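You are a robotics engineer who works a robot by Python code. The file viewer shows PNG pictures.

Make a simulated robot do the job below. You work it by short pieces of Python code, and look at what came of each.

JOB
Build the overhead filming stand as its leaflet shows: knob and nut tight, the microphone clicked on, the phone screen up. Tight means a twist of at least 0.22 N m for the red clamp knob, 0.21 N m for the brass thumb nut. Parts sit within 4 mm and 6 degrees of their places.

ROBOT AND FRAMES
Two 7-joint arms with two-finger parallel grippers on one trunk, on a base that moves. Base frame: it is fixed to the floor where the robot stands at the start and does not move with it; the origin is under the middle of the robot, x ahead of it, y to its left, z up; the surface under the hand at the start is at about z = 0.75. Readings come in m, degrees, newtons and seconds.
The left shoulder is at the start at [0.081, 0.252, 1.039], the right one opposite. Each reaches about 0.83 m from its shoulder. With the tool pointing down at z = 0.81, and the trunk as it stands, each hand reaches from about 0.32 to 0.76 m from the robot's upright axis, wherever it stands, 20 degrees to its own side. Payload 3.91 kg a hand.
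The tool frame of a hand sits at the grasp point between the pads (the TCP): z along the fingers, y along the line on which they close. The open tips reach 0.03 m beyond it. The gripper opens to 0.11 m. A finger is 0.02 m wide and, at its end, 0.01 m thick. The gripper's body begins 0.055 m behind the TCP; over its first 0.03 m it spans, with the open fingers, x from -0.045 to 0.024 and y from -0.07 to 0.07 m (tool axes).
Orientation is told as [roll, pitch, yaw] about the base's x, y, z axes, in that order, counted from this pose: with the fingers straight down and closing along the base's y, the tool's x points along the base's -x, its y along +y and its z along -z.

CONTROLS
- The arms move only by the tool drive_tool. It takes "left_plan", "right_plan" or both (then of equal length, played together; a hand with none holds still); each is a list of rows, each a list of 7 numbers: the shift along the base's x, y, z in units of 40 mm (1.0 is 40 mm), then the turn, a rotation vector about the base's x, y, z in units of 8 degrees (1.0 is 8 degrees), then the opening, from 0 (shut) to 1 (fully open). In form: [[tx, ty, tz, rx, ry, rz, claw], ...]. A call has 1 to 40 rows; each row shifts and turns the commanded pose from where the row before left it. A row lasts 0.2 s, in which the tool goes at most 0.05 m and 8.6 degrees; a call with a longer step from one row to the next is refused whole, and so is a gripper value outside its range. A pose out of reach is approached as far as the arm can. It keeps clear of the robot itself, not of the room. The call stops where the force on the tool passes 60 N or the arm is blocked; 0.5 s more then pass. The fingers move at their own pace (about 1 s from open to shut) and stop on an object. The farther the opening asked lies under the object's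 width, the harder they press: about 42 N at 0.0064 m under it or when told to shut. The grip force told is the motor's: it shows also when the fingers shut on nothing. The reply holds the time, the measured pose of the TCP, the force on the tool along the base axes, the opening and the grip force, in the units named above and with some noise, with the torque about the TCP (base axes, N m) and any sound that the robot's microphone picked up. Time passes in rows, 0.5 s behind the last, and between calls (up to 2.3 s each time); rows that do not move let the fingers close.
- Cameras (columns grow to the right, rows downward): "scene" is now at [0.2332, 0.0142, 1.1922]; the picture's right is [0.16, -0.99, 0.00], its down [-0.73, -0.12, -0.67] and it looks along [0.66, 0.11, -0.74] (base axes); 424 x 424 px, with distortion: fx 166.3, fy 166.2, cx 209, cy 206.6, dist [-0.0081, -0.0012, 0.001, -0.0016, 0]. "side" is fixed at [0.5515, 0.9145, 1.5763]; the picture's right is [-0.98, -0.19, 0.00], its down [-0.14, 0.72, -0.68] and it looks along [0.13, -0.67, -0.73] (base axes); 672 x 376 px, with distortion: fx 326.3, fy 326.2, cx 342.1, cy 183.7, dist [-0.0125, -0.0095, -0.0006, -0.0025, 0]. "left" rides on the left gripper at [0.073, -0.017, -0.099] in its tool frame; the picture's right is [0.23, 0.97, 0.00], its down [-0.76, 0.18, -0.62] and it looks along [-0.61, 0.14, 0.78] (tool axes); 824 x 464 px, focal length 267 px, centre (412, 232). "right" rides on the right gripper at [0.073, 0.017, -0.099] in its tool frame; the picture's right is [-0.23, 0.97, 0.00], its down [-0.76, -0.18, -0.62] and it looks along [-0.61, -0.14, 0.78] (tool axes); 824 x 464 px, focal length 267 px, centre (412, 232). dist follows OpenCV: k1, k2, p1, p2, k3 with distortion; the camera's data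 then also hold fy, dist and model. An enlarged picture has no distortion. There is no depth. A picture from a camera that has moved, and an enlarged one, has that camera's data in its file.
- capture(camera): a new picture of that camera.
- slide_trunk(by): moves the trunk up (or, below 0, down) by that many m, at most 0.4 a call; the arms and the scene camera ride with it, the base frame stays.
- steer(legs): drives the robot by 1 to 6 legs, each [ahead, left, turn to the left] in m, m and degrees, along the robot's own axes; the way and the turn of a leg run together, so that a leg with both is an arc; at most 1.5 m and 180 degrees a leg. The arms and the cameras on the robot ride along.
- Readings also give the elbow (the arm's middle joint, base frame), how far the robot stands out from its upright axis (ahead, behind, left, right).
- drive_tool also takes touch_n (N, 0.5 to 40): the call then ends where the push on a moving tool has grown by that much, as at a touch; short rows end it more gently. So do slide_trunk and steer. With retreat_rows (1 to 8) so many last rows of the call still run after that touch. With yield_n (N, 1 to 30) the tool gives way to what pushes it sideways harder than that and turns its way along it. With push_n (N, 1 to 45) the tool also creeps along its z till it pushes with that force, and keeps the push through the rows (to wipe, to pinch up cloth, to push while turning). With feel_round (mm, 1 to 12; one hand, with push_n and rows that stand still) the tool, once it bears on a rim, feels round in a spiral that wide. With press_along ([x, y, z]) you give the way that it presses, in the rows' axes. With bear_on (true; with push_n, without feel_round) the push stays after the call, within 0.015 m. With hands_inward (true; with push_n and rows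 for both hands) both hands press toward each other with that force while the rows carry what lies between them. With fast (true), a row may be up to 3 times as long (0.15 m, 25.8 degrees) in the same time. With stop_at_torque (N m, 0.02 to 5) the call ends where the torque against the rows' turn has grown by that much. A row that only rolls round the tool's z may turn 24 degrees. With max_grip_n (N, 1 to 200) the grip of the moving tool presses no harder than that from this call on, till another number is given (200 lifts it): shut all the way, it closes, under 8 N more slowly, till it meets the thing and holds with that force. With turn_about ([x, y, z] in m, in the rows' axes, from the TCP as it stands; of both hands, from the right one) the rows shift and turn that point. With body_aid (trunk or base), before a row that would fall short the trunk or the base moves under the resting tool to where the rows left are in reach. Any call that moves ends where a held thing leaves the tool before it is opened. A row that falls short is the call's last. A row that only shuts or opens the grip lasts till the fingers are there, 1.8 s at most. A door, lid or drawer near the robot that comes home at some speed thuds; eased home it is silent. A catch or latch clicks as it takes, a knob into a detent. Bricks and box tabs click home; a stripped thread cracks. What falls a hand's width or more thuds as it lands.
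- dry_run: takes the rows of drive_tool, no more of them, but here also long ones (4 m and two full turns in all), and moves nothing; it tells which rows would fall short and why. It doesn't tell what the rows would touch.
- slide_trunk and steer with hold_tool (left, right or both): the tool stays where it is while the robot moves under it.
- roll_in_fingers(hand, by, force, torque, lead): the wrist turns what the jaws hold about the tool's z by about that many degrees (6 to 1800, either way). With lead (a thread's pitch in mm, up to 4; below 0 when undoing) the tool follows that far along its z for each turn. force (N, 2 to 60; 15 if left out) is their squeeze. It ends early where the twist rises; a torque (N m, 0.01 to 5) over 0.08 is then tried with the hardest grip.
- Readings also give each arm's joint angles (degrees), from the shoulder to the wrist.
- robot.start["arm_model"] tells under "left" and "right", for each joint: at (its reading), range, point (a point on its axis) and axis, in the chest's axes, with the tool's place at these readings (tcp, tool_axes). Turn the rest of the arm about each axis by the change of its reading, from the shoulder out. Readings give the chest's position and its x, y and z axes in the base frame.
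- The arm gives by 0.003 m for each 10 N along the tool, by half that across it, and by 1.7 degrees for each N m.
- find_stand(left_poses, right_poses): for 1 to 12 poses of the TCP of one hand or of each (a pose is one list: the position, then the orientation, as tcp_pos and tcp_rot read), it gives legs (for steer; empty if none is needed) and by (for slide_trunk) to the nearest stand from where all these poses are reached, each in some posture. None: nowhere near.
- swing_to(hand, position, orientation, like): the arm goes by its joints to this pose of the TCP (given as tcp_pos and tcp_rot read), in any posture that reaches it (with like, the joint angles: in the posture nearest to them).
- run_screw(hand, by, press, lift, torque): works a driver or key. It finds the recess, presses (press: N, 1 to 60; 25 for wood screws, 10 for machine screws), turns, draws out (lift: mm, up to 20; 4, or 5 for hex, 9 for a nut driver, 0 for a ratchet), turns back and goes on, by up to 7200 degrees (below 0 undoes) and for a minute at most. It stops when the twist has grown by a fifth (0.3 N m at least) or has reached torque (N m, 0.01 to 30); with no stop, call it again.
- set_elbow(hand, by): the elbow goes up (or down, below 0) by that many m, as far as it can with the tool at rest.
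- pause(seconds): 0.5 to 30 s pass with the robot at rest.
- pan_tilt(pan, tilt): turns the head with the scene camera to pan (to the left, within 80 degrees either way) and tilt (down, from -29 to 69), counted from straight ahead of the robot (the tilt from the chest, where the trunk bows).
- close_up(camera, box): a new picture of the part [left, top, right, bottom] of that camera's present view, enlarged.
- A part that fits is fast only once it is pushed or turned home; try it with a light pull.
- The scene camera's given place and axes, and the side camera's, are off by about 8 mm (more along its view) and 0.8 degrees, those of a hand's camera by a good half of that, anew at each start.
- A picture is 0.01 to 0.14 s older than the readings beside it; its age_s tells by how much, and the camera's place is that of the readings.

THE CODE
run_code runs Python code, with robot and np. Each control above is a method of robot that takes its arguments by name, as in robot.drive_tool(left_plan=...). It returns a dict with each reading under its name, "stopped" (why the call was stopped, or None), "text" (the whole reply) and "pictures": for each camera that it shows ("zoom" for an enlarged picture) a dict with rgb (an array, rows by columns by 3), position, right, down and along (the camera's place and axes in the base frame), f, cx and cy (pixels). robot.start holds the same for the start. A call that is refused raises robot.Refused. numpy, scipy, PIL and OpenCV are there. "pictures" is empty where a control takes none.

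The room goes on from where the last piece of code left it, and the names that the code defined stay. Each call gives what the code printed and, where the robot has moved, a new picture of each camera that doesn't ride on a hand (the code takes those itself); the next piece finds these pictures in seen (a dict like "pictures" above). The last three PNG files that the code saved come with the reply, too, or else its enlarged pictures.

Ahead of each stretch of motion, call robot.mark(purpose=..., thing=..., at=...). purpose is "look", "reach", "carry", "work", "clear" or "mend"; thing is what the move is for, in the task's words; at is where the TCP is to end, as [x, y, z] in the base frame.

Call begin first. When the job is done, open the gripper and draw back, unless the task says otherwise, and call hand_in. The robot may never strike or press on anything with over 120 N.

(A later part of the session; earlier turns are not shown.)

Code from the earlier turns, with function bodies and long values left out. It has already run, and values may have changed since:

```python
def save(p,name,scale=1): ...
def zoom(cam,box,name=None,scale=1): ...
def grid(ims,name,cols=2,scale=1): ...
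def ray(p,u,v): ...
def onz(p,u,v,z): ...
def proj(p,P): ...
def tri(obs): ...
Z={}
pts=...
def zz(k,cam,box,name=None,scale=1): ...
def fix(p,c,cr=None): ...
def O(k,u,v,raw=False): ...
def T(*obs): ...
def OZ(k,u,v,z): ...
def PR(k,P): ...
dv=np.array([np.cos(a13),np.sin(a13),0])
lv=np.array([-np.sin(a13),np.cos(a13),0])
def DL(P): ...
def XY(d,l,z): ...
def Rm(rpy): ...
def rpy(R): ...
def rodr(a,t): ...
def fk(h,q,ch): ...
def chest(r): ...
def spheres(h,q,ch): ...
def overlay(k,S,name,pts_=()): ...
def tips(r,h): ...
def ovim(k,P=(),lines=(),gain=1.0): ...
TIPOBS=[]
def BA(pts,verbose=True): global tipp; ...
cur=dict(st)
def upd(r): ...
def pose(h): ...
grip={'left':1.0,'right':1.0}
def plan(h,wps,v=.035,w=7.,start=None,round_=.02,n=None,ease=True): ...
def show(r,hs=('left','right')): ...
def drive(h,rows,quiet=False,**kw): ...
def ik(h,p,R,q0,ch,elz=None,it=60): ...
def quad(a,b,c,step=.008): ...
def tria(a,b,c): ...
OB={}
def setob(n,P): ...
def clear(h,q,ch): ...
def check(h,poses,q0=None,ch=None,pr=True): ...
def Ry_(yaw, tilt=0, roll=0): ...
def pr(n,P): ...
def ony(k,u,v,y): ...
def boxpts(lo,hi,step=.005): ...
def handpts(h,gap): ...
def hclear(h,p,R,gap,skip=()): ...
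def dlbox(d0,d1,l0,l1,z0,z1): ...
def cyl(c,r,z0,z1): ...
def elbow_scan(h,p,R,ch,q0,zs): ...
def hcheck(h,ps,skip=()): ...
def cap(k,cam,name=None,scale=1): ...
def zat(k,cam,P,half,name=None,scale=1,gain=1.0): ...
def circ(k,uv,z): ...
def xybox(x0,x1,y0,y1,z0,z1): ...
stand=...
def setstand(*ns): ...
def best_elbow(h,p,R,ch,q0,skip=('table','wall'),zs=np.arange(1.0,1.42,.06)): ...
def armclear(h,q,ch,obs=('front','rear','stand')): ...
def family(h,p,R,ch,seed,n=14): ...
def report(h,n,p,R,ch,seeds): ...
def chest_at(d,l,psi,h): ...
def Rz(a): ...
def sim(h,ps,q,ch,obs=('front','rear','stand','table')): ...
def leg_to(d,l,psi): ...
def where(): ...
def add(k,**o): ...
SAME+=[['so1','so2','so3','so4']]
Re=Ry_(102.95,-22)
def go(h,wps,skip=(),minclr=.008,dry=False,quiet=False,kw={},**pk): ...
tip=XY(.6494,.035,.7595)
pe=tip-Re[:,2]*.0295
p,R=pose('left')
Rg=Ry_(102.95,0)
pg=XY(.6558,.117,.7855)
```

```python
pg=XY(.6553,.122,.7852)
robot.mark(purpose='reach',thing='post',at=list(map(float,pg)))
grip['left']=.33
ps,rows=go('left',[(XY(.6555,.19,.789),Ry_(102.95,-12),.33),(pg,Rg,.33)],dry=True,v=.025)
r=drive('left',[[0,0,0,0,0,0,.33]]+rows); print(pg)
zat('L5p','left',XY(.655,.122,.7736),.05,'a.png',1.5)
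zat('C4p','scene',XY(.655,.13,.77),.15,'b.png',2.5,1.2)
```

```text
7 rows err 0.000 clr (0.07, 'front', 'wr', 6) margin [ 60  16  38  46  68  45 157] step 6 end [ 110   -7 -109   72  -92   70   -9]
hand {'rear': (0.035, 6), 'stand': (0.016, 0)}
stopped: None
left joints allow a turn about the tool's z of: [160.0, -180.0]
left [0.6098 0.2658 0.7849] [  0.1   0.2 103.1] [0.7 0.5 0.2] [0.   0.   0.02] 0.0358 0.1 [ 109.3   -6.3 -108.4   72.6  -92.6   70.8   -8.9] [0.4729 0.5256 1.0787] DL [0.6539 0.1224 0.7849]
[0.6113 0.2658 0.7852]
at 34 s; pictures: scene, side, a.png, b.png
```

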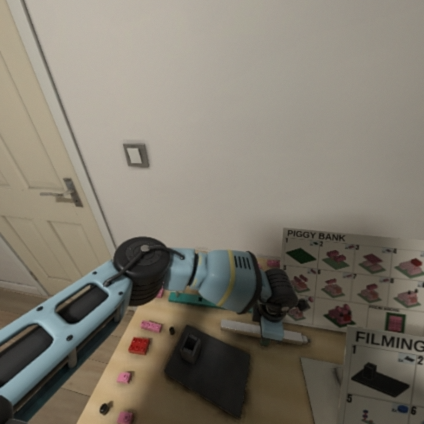

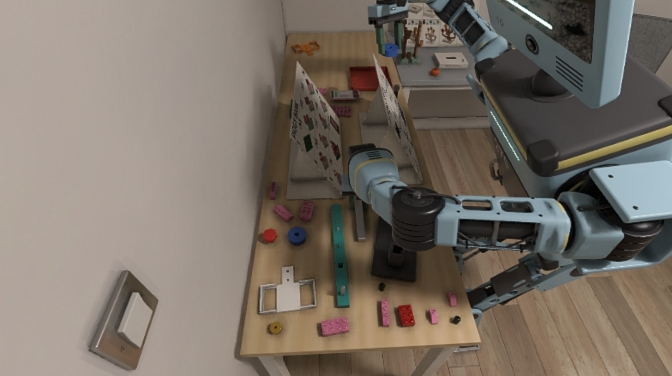

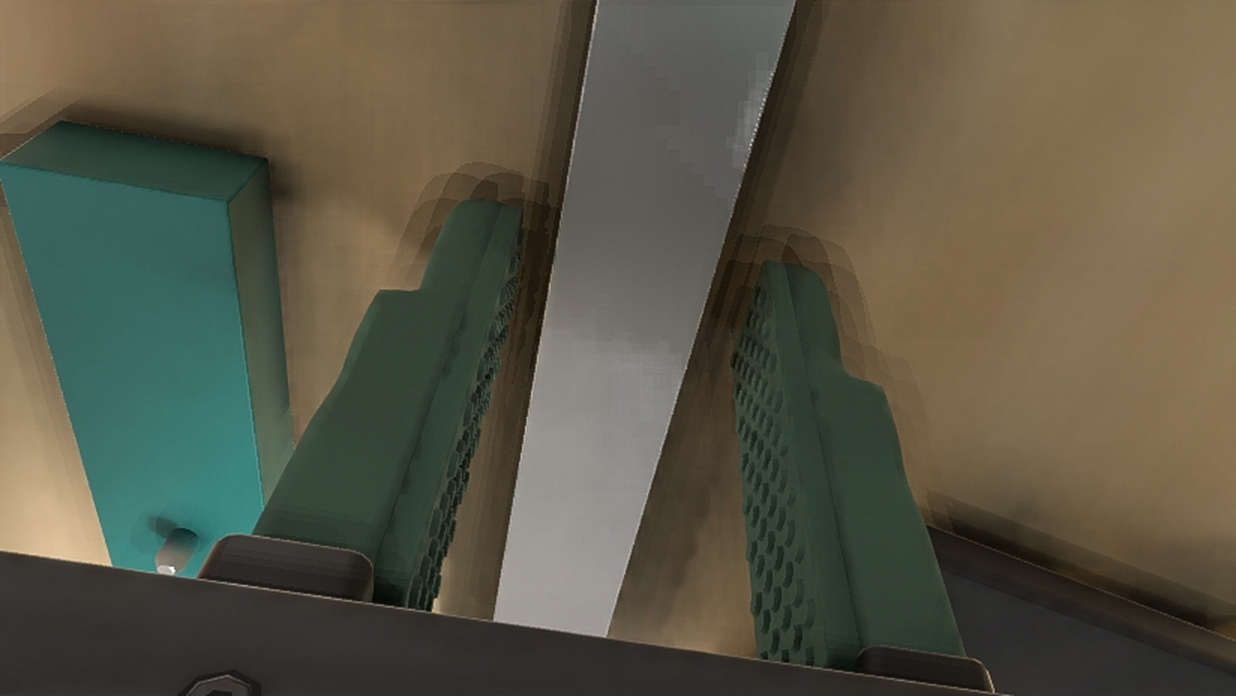

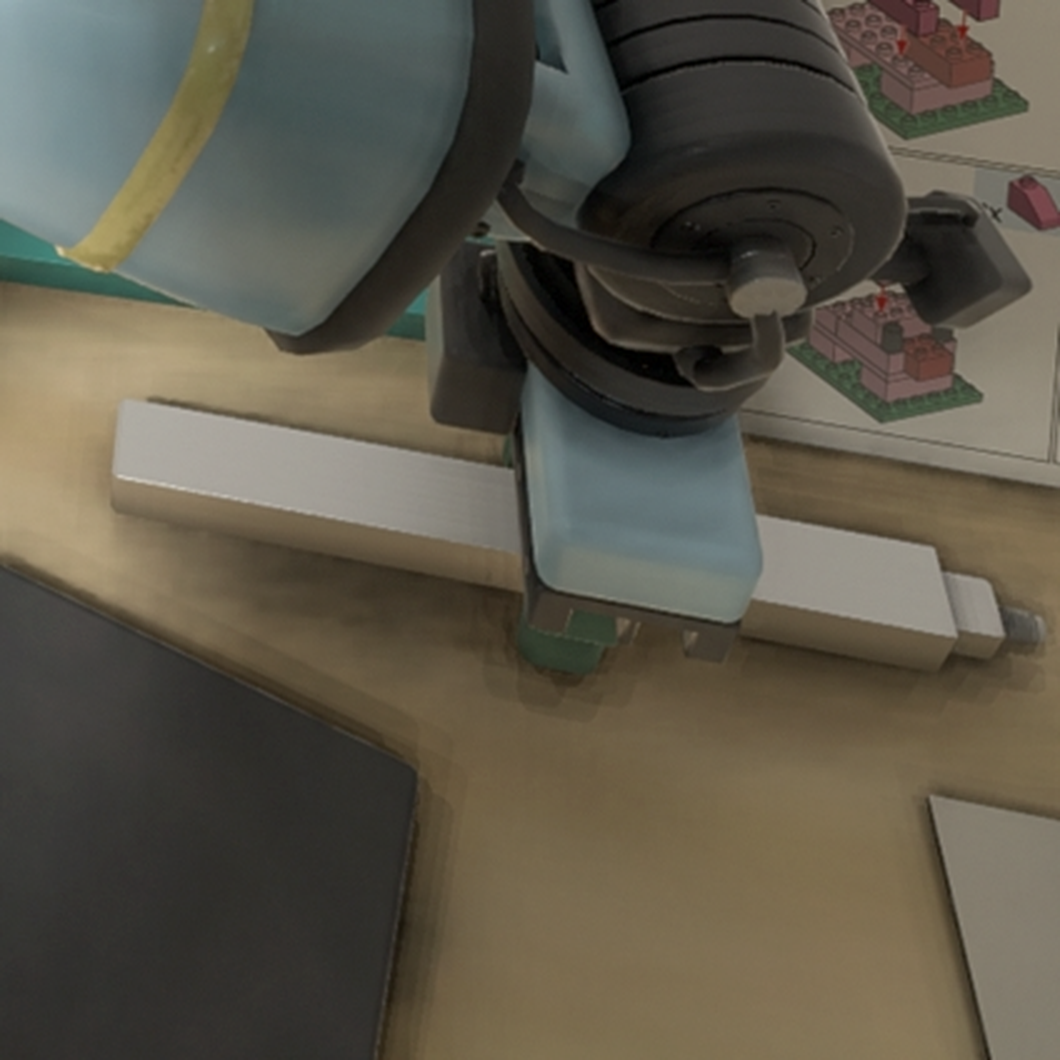

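```python
r=drive('left',[[0,0,0,0,0,0,0.0]])
p,R=pose('left')
def inhand(h,P,Ro=None):
    p,R=pose(h); return R.T@(np.array(P)-p),(None if Ro is None else R.T@Ro)
endP=XY(p@dv,.251,.7632); endT,_=inhand('left',endP); axT=R.T@(-lv); print(endT,axT)
postT=endT+boxpts(np.array([0,-.011,-.011]),np.array([.263,.011,.011]))
def ocheck(ps,PT,skip=('table',)):
    best={}
    for i,(p,R,g) in enumerate(ps):
        X=p+PT@R.T
        for n,t in OB.items():
            if n in skip: continue
            d=round(float(t.query(X)[0].min()),3)
            if n not in best or d<best[n][0]: best[n]=(d,i)
    print('held',{n:v for n,v in best.items() if v[0]<.06},'zmin',[round(float((p+PT@R.T)[:,2].min()),3) for p,R,g in ps])
Ri=Rz(-12.95+.1)@Ry_(102.95,-90)
SK=np.array([.4842,.4407,0]); pi=SK+[0,0,.836]-Ri@endT
wps=[(p+[0,0,.07]+.02*lv,R,0),(XY(.625,.25,.975),Rz(-8)@Ry_(102.95,-55),0),(pi+[0,0,.035],Ri,0),(pi,Ri,0)]
ps,rows=go('left',wps,dry=True,w=6.); ocheck(ps,postT); print(robot.dry_run(left_plan=rows)['text'])
```

```text
stopped: None
left joints allow a turn about the tool's z of: [160.0, -180.0]
left [0.6102 0.2657 0.7849] [  0.1   0.2 103.1] [0.2 1.2 0.4] [-0.01  0.    0.01] 0.021 41.8 [ 109.3   -6.3 -108.4   72.6  -92.6   70.8   -8.9] [0.4729 0.5256 1.0787] DL [0.6542 0.1222 0.7849]
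[-0.1289 -0.0004  0.0212] [1.     0.0026 0.0035]
20 rows err 0.000 clr (0.07, 'front', 'wr', 0) margin [53 18 39 27 72 41 80] step 8 end [ 66  58 -57 113 -26  54 -92]
hand {'rear': (0.044, 0), 'stand': (0.056, 0)}
held {'rear': (0.038, 0), 'stand': (0.012, 19)} zmin [0.765, 0.793, 0.816, 0.822, 0.822, 0.823, 0.825, 0.828, 0.831, 0.836, 0.842, 0.848, 0.851, 0.852, 0.854, 0.858, 0.863, 0.864, 0.848, 0.836]
every row is in reach
at 35 s; pictures: scene, side
```

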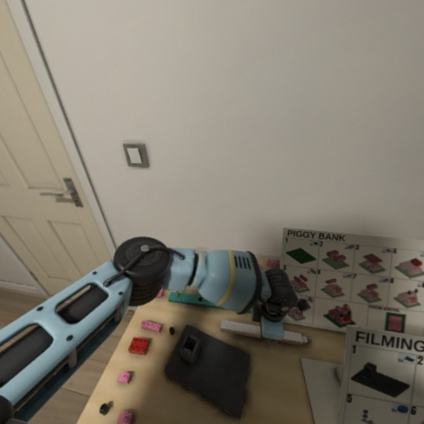

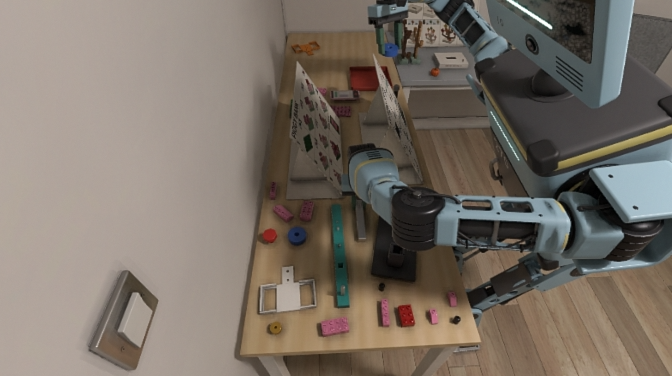

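```python
robot.mark(purpose='carry',thing='post',at=list(map(float,pi-[0,0,.073])))
r=drive('left',rows); print(pi,rpy(Ri))
def edges(c,R,lo,hi):
    V=[c+R@np.array([x,y,z]) for x in(lo[0],hi[0]) for y in(lo[1],hi[1]) for z in(lo[2],hi[2])]
    return [(V[i],V[j]) for i in range(8) for j in range(i) if bin(i^j).count('1')==1]
def postlines():
    p,R=pose('left'); return edges(p+R@endT,R,[0,-.011,-.011],[.235,.011,.011])
sock=edges(SK,np.eye(3),[-.019,-.0183,.8234],[.019,.0183,.8234])
zat('C5','scene',SK+[0,0,.87],.09,None,2.5); save(ovim('C5',lines=postlines()+sock,gain=1.6),'a.png')
zat('S5','side',SK+[0,0,.85],.05,None,2); save(ovim('S5',lines=postlines()+sock,gain=1.6),'b.png')
cap('R5','right','c.png',1.3)
```

```text
stopped: None
left joints allow a turn about the tool's z of: [110.0, -310.0]
left [0.4837 0.4628 0.9658] [-63.4  89.8  27. ] [ 0.   0.8 -1.2] [ 0.03 -0.03  0.  ] 0.021 42.4 [ 66.7  58.3 -57.7 113.6 -25.8  54.  -92.6] [0.2186 0.8116 0.9882] DL [0.5751 0.3426 0.9658]
solution.py:74: UserWarning: Gimbal lock detected. Setting third angle to zero since it is not possible to uniquely determine all angles.
[0.4838 0.4619 0.9649] [-90.1  90.    0. ]
at 39 s; pictures: scene, side, a.png, b.png, c.png
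```

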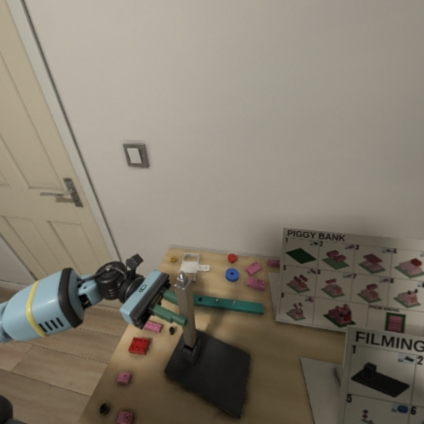

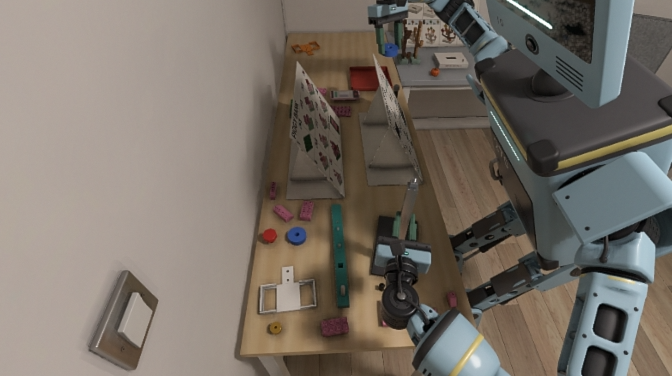

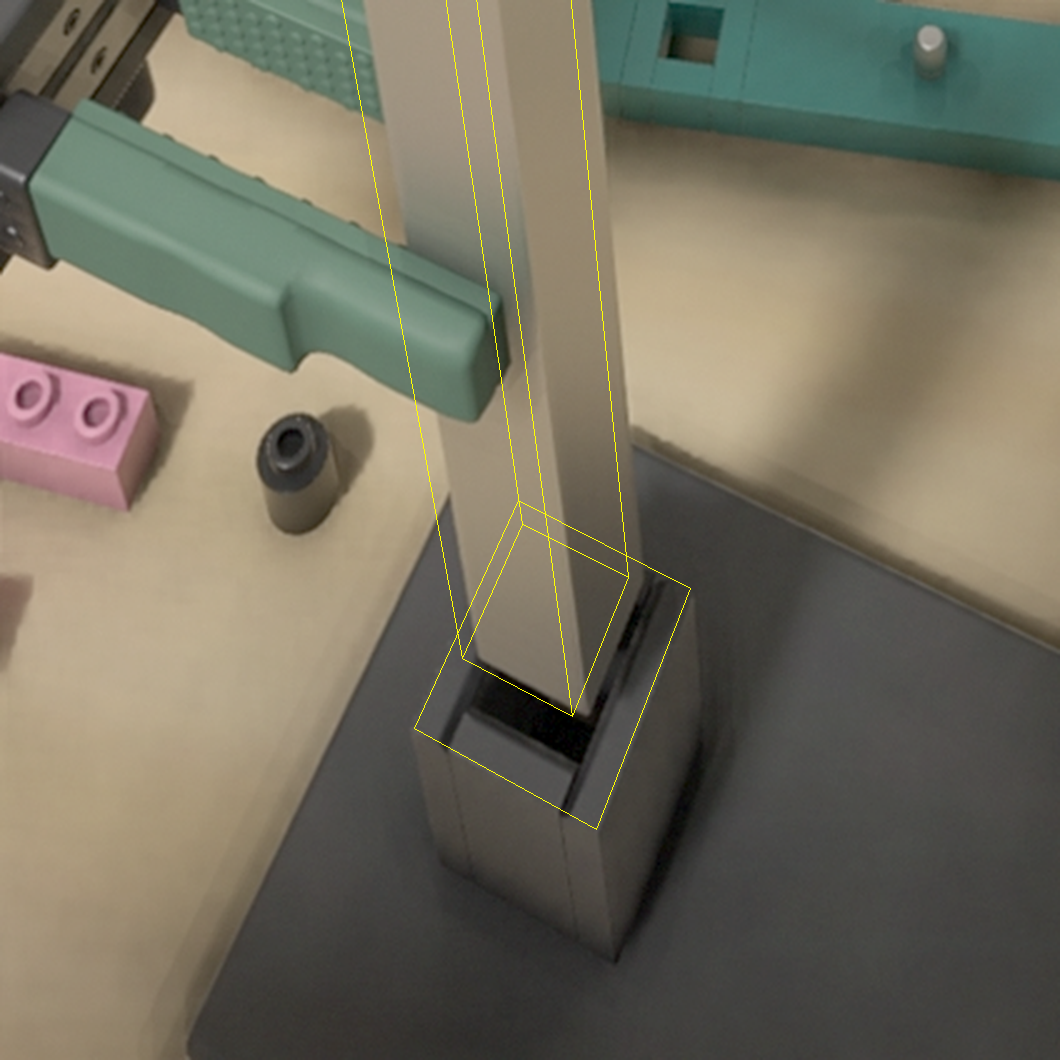

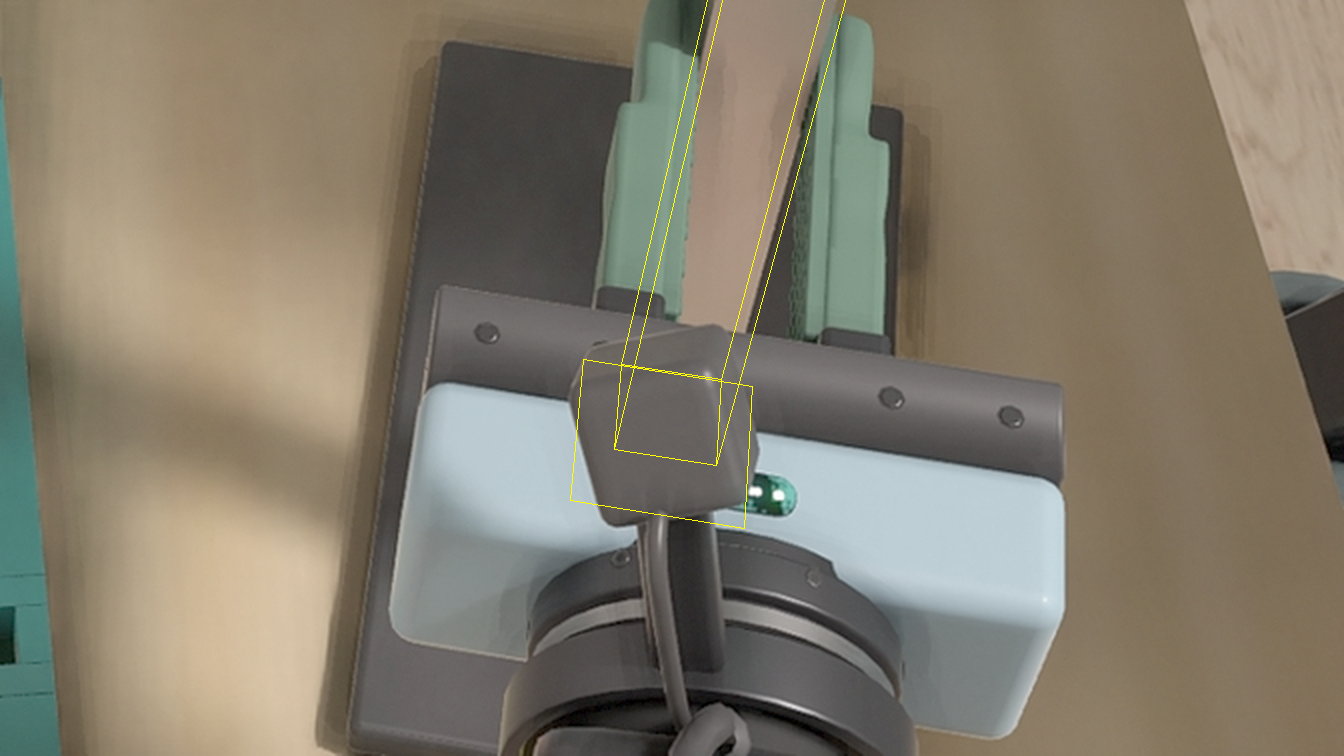

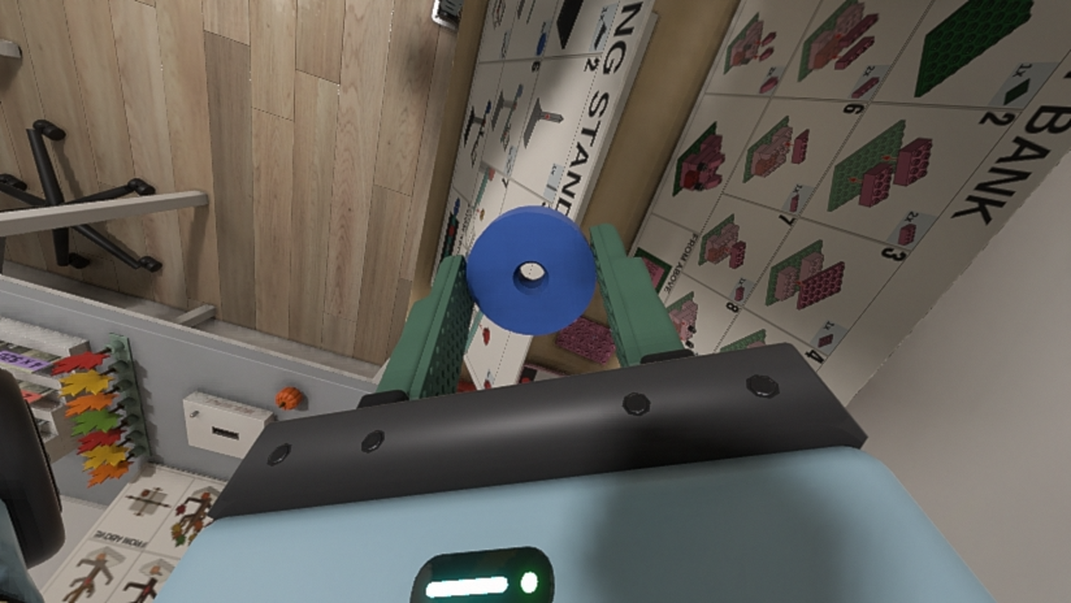

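```python
zat('C6','scene',SK+[0,0,.83],.03,None,2.5); save(ovim('C6',gain=1.9),'a.png')
zat('C6t','scene',SK+[0,0,1.0],.07,None,2.5); save(ovim('C6t',P=tips(cur,'left').values(),lines=postlines(),gain=1.3),'b.png')
zat('S6t','side',SK+[0,0,1.02],.06,None,2); save(ovim('S6t',P=tips(cur,'left').values(),lines=postlines(),gain=1.0),'c.png')
print(Z['C6']['position'],Z['C5']['position'])
```

```text
[0.346  0.3226 1.3217] [0.346  0.3226 1.3217]
at 39 s; pictures: a.png, b.png, c.png
```

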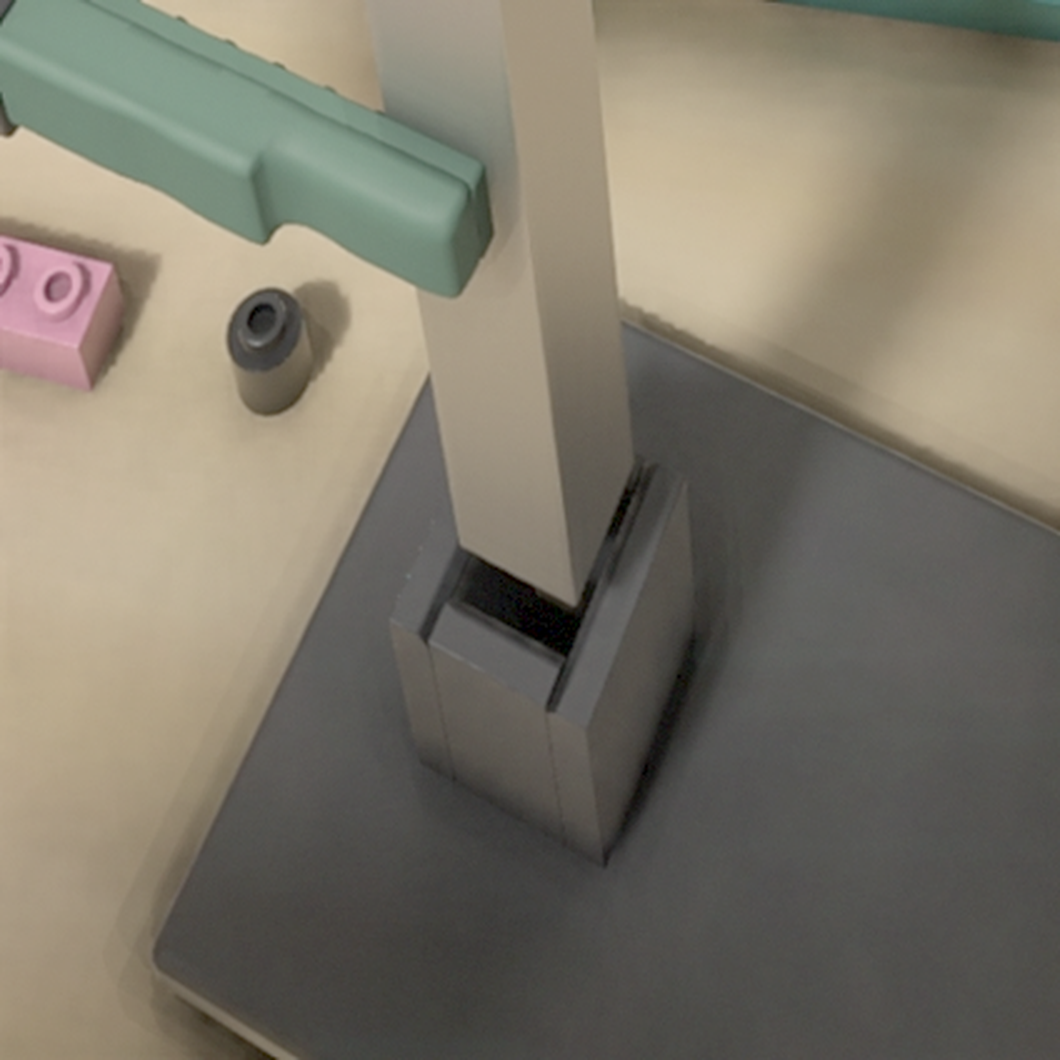

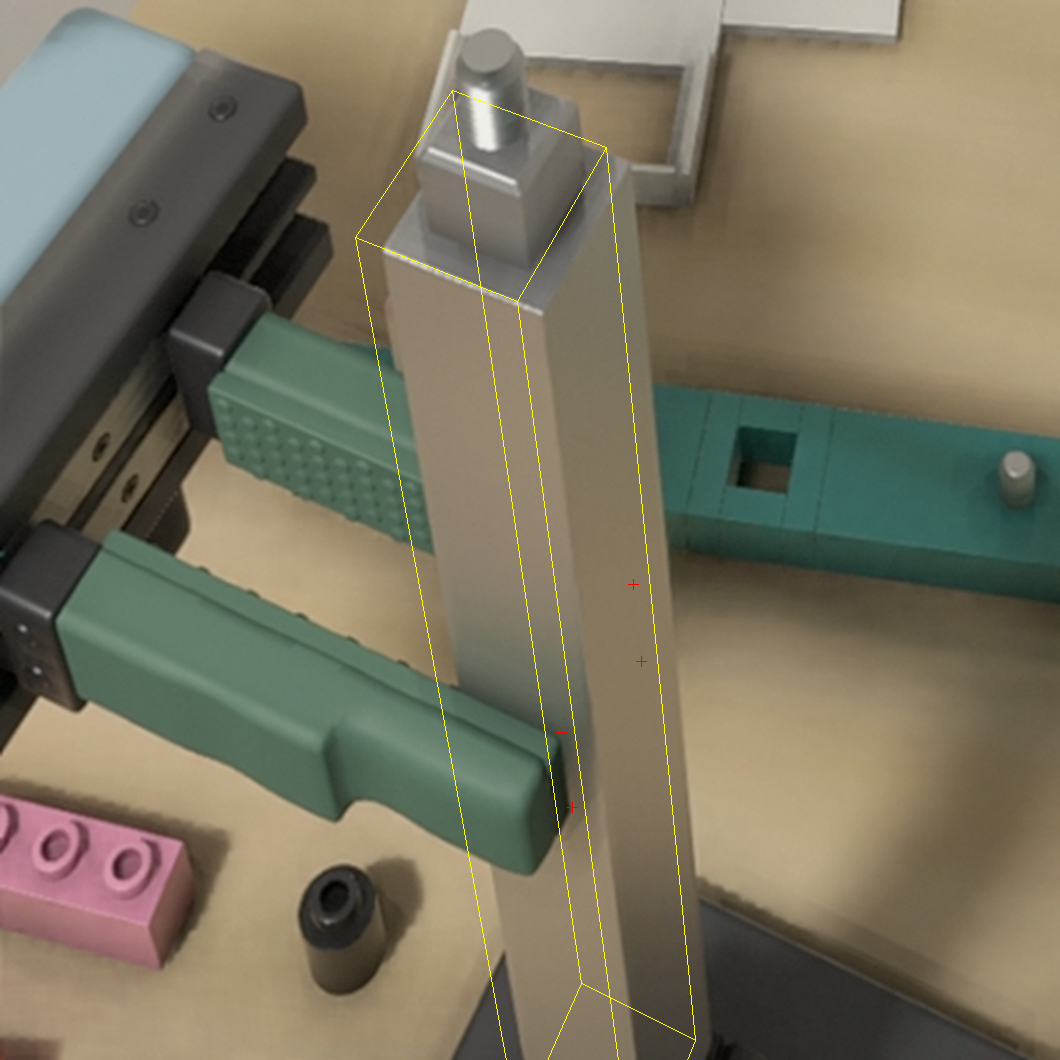

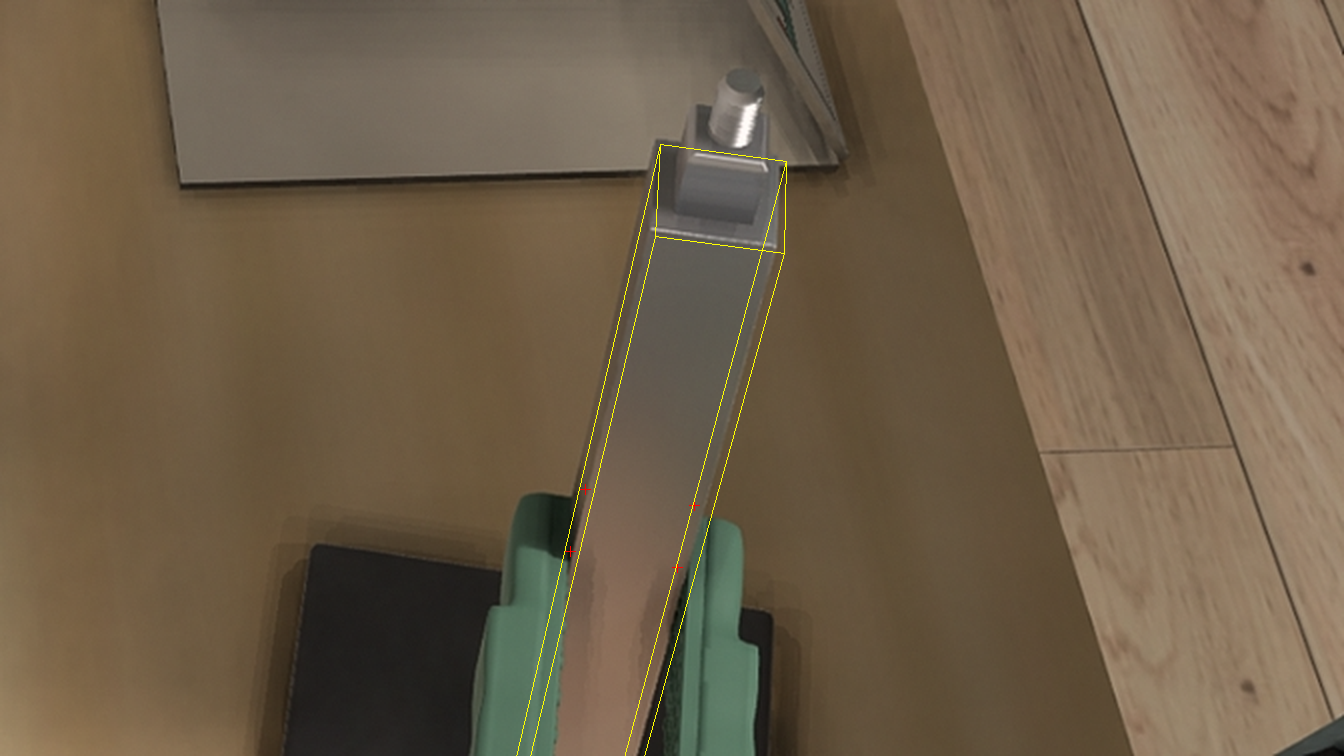

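```python
rd=dict(cur)
TIPOBS+=[('C6t',560,738,rd,'left',1,1),('C6t',568,810,rd,'left',-1,1)]
add('C6t',ps1=(383,249),ps2=(631,160),pst=(489,50)); add('S6t',ps1=(778,246),ps2=(655,139),pst=(743,80))
add('C6',so1=(587,727),so2=(391,617),so4=(685,476),B=(152,960))
add('L3p',lf1=(800,424)); add('L5p',ae1=(229,202),ae2=(0,162)); add('L4p',D=(1088,56))
pts['D']=[o for o in pts['D'] if o[0]!='L4p']
KZ={}
SAME+=[['ps1','ps2']]
W=BA(pts,False)
for n in ('A','B','C','D','so1','so2','so3','so4','p1','p2','stud','micpin','h1','h3','ae1','lf1','w','w2','ps1','ps2','pst'): print(n,W[n],DL(W[n])[:2],max(T(*pts[n])[1]))
zs=np.mean([W[n][2] for n in('so1','so2','so4')])
so=[OZ('C6',*uv,zs) for uv in((587,727),(391,617),(685,476))]; print('socket',(so[1]+so[2])/2,so)
zb=(W['ps1'][2]+W['ps2'][2])/2-.2335
pb=[OZ('C6',*uv,zb) for uv in((576,606),(459,543),(635,458))]; print('post',(pb[1]+pb[2])/2,pb,'top',(W['ps1']+W['ps2'])/2)
```

```text
cost 85.90048825873649 400 tip [-0.319   1.1239  0.236 ]
L [ 7.3978 -1.747   7.2413] [ 0.2409 -0.2028 -0.0376]
R [ 0.9893 -2.8361 -5.0497] [0.2464 0.2874 0.3964]
S [-0.0641  1.6026  0.8759] [-0.4247  0.512  -0.1625]
C [ -4.5384  -4.2418 -23.7994] [ 0.0221 -0.2747  0.3094]
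A [0.4248 0.2911 0.7615] [0.4792 0.1885] 0.0013
B [0.4239 0.489  0.7621] [0.5227 0.3816] 0.0005
C [0.5424 0.4899 0.7616] [0.6384 0.3559] 0.0003
D [0.5426 0.2909 0.7612] [0.5939 0.1619] 0.0012
so1 [0.4643 0.4222 0.8238] [0.5471 0.3075] 0.0013
so2 [0.4644 0.4593 0.8227] [0.5555 0.3435] 0.0006
so3 [0.5028 0.4582 0.8219] [0.5927 0.3338] 0.0
so4 [0.5022 0.4222 0.8228] [0.584 0.299] 0.0008
p1 [0.6106 0.1926 0.7723] [0.6382 0.0508] 0.0003
p2 [0.6313 0.1973 0.7724] [0.6594 0.0508] 0.0001
stud [0.6581 0.3706 0.7783] [0.7244 0.2137] 0.0009
micpin [0.6431 0.4263 0.7771] [0.7223 0.2714] 0.0012
h1 [0.6226 0.4755 0.7653] [0.7133 0.3239] 0.0006
h3 [0.6333 0.4928 0.765 ] [0.7277 0.3384] 0.0009
ae1 [0.6685 0.2726 0.7649] [0.7126 0.1159] 0.0009
lf1 [0.5928 0.1641 0.7524] [0.6145 0.0271] 0.0004
w [0.7725 0.4101 0.7679] [0.8448 0.2265] 0.0002
w2 [ 0.6101 -0.341   0.7686] [ 0.5182 -0.4691] 0.0009
ps1 [0.4734 0.4492 1.0698] [0.562  0.3317] 0.0
ps2 [0.4955 0.4276 1.0697] [0.5787 0.3057] 0.0
pst [0.4844 0.4382 1.0978] [0.5703 0.3185] 0.0001
socket [0.4832 0.4406 0.8231] [array([0.4644, 0.4219, 0.8231]), array([0.4646, 0.4594, 0.8231]), array([0.5019, 0.4219, 0.8231])]
post [0.4853 0.4394 0.8362] [array([0.4741, 0.4282, 0.8362]), array([0.4742, 0.4505, 0.8362]), array([0.4965, 0.4284, 0.8362])] top [0.4844 0.4384 1.0697]
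at 39 s; pictures: none, as the robot has not moved
```

```python
SK=np.array([.4832,.4406,0])
p,R=pose('left'); dlt=np.array([-.0021,.0012,0])
rows=[[*(dlt+[0,0,-.004])/.04,0,0,0,0]]+[[0,0,-.005/.04,0,0,0,0]]*15
rows=[[float(x) for x in r_] for r_ in rows]
r=drive('left',rows,kw=None) if False else drive('left',rows,touch_n=6)
print('went',np.array(cur['left_tcp_pos'])-p)
zat('C7','scene',SK+[0,0,.87],.09,'a.png',2.2,1.6)
```

```text
stopped: stopped in row 5 (left hand): the force on the tool changed by as much as was asked; the commanded pose now lies on the row's line, as far along as the tool got
left joints allow a turn about the tool's z of: [110.0, -320.0] | stopped in row 5 (left hand): the force on the tool changed by as much as was asked; the commanded pose now lies on the row's line, as far along as the tool got
left [0.4823 0.4636 0.9472] [-47.9  89.7  42.3] [ 1.6  1.  -2.2] [ 0.11 -0.11  0.02] 0.021 42.0 [ 64.7  57.8 -57.8 112.3 -26.6  54.7 -94.8] [0.2162 0.8064 0.9825] DL [0.5739 0.3437 0.9472]
went [-0.0014  0.0008 -0.0186]
at 41 s; pictures: scene, side, a.png
```

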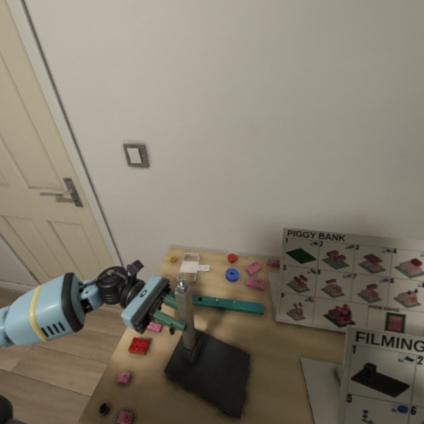

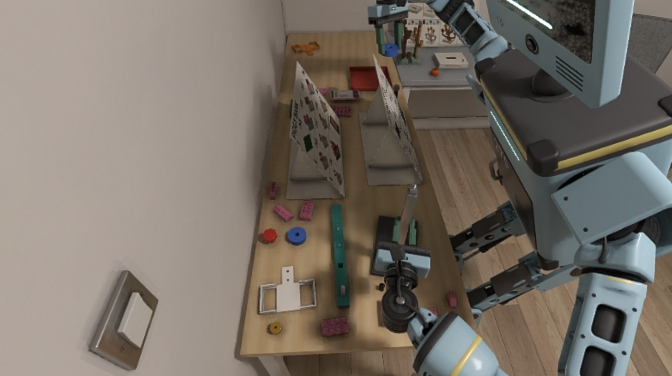

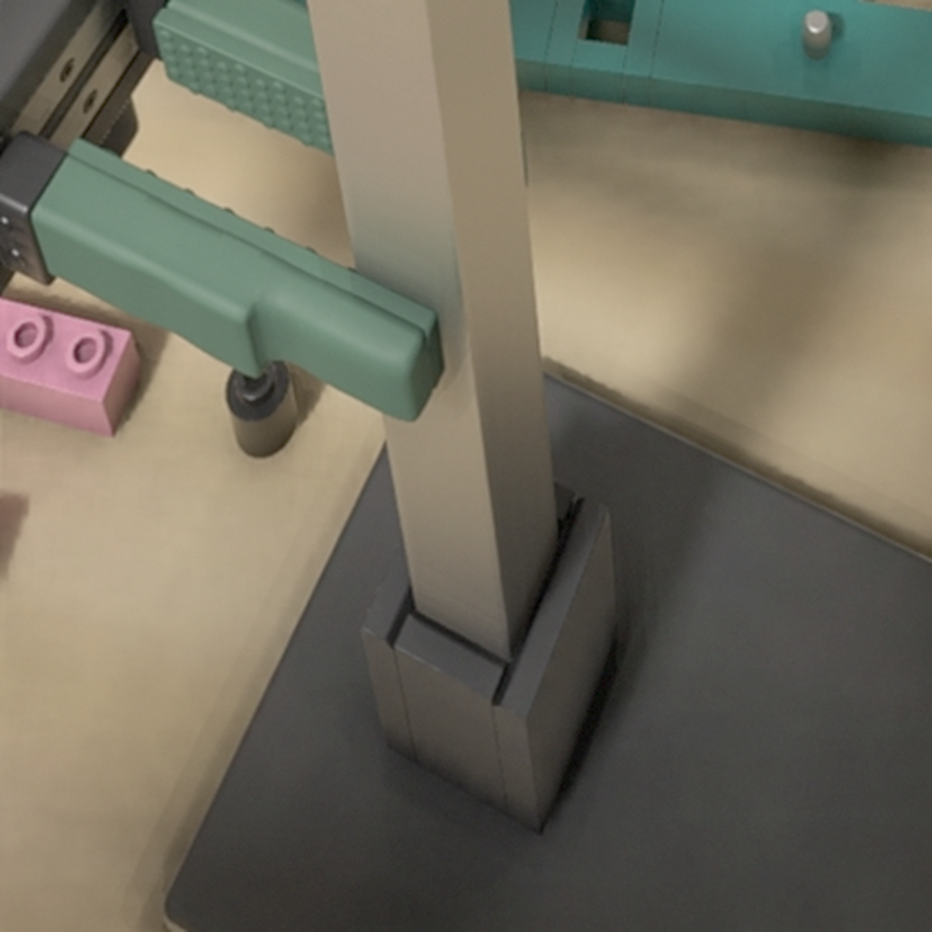

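```python
def steps(d,n,claw,rot=(0,0,0)): return [[*[float(x)/.04/n for x in d],*[float(x)/8/n for x in rot],float(claw)] for _ in range(n)]
p0=np.array(cur['left_tcp_pos'])
rows=steps([.0004,.0003,-.005],1,0)+steps([0,0,-.06],12,0)
r=drive('left',rows,touch_n=12)
print('went',np.array(cur['left_tcp_pos'])-p0)
zat('C7','scene',SK+[0,0,.87],.09,'a.png',2.2,1.6)
```

```text
stopped: stopped in row 13 (left hand): the force on the tool changed by as much as was asked; the commanded pose now lies on the row's line, as far along as the tool got
left joints allow a turn about the tool's z of: [100.0, -320.0] | stopped in row 13 (left hand): the force on the tool changed by as much as was asked; the commanded pose now lies on the row's line, as far along as the tool got
left [0.4827 0.4642 0.8914] [-86.   89.8   4.1] [0.9 1.4 1.4] [-0.03 -0.08  0.01] 0.021 42.2 [  59.8   54.2  -58.5  105.5  -28.4   58.  -101.1] [0.216  0.7924 0.958 ] DL [0.5745 0.3442 0.8914]
went [ 0.0004  0.0006 -0.0558]
at 44 s; pictures: scene, side, a.png
```

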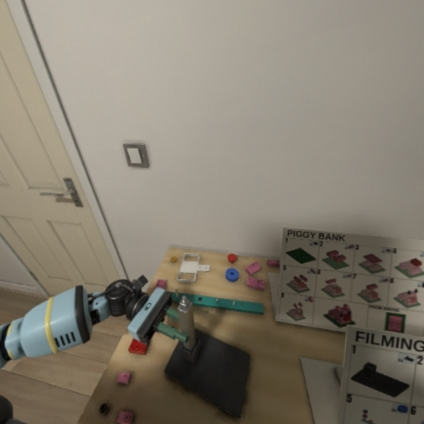

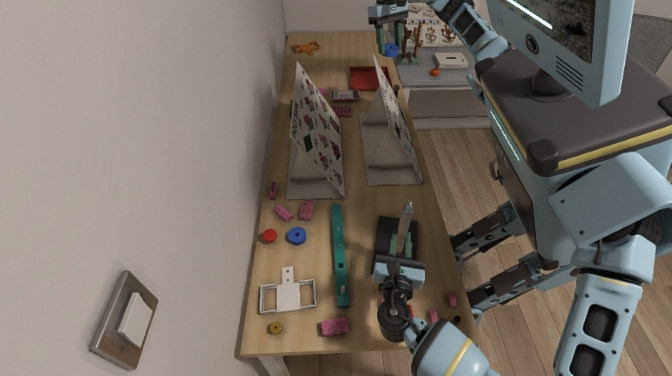

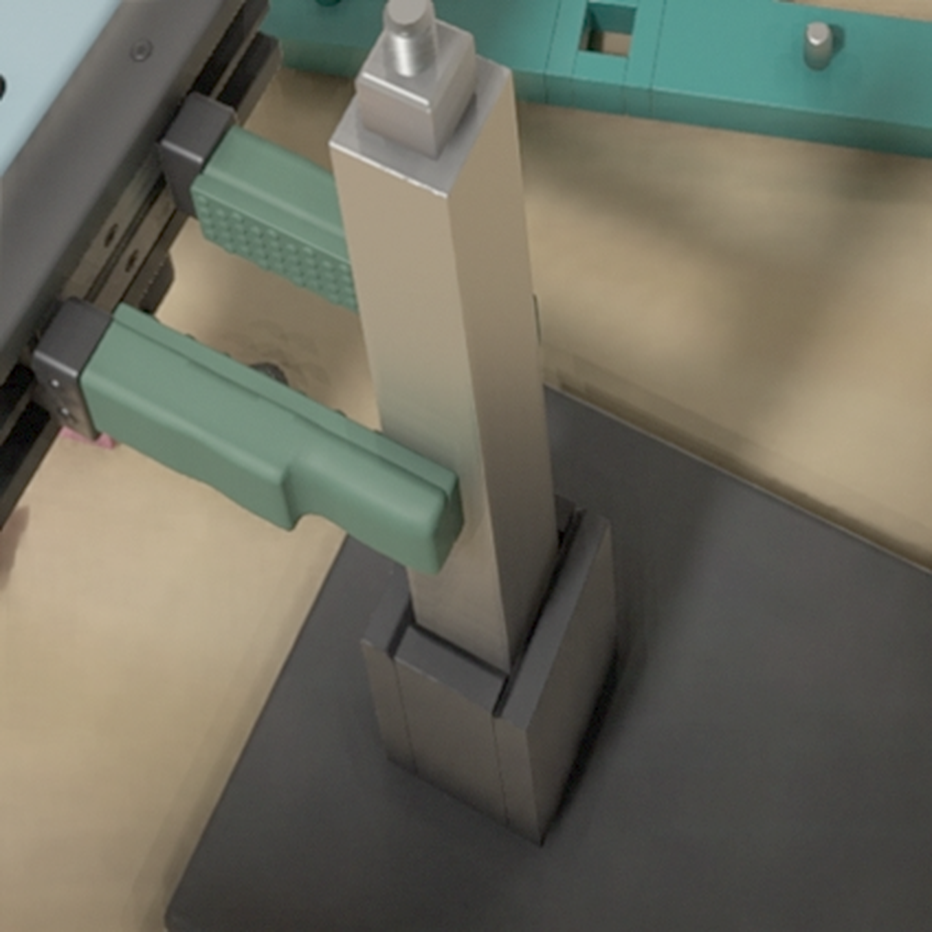

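```python
ZB=.7618+.235
stand['post']=xybox(SK[0]-.011,SK[0]+.011,SK[1]-.011,SK[1]+.011,.824,ZB+.028); setstand('base','post')
hole=(W['h1']+W['h2']+W['h3']+W['h4'])/4
bdir=W['tall']-W['pin_s']; bdir[2]=0; bdir/=np.linalg.norm(bdir); byaw=np.degrees(np.arctan2(bdir[1],bdir[0])); print(hole,byaw)
Rb=Ry_(byaw,0); pb_=hole-.018*bdir; pb_[2]=.7835
p,R=pose('left'); grip['left']=.4
setob('pin',cyl(W['tall'],.005,.765,.809))
wps=[(p+[0,.045,.005],R,.45),(np.array([.565,.54,.905]),Rz(-5)@Ry_(102.95,-55),.45),(pb_+[0,.005,.075],Ry_(byaw,-8),.42),(pb_,Rb,.42)]
ps,rows=go('left',wps,dry=True,w=6.5); print(robot.dry_run(left_plan=[[0,0,0,0,0,0,.4]]+rows)['text'])
Q,s=sim('left',ps,np.array(cur['left_joint angles']),chest(cur))
for i in range(0,len(ps),2): print(i,clear('left',Q[i],chest(cur))['stand'],hclear('left',ps[i][0],ps[i][1],ps[i][2]*.11)['stand'],fk('left',Q[i],chest(cur))[2][3])
```

```text
[0.628  0.4841 0.7651] 104.80605932068737
18 rows err 0.000 clr (0.049, 'stand', 'fore', 17) margin [64 45 51 40 62 37 70] step 8 end [ 103   22  -96   84 -102   77  -24]
hand {'stand': (0.012, 0)}
every row is in reach
0 (0.075, 'body') 0.012 [0.2113 0.7973 0.9627]
2 (0.112, 'body') 0.031 [0.2104 0.8095 0.9845]
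4 (0.118, 'body') 0.04 [0.2286 0.8153 1.0071]
6 (0.12, 'body') 0.058 [0.2517 0.8158 1.0279]
8 (0.104, 'body') 0.068 [0.2834 0.8073 1.0426]
10 (0.08, 'body') 0.069 [0.3232 0.7883 1.0546]
12 (0.063, 'body') 0.065 [0.3659 0.7582 1.0664]
14 (0.062, 'body') 0.076 [0.4045 0.718  1.0737]
16 (0.052, 'fore') 0.055 [0.4206 0.6876 1.0543]
at 44 s; pictures: scene, side
```

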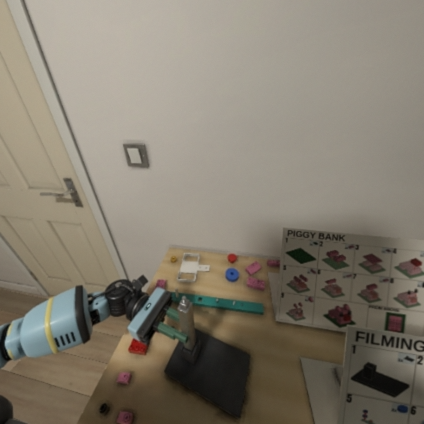

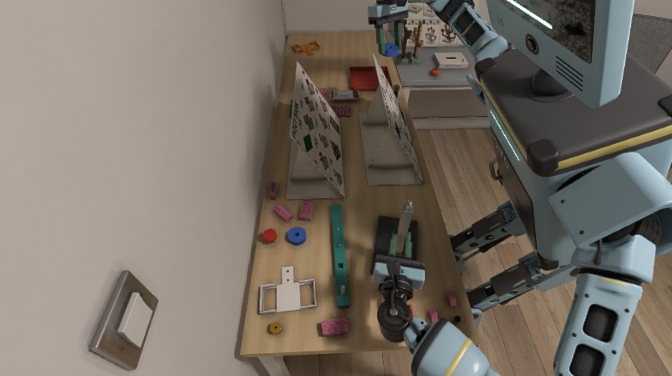

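```python
robot.mark(purpose='reach',thing='teal arm (boom)',at=list(map(float,pb_)))
r=drive('left',[[0,0,0,0,0,0,.4]]+rows); print(pb_)
zat('L6','left',hole,.035,'a.png',1.5)
zat('C8','scene',SK+[0,0,1.0],.03,'b.png',2.2,1.0)
zat('S8','side',SK+[0,0,1.0],.03,'c.png',1.6,1.0)
```

```text
stopped: None
left joints allow a turn about the tool's z of: [150.0, -200.0]
left [0.6323 0.4671 0.7838] [ -0.2   0.3 105. ] [-1.2  0.2 -0.2] [ 0.02 -0.01  0.01] 0.046 0.0 [ 102.2   22.6  -95.3   84.6 -103.2   77.6  -23.5] [0.4209 0.6851 1.0487] DL [0.7209 0.3135 0.7838]
[0.6326 0.4667 0.7835]
at 48 s; pictures: scene, side, a.png, b.png, c.png
```

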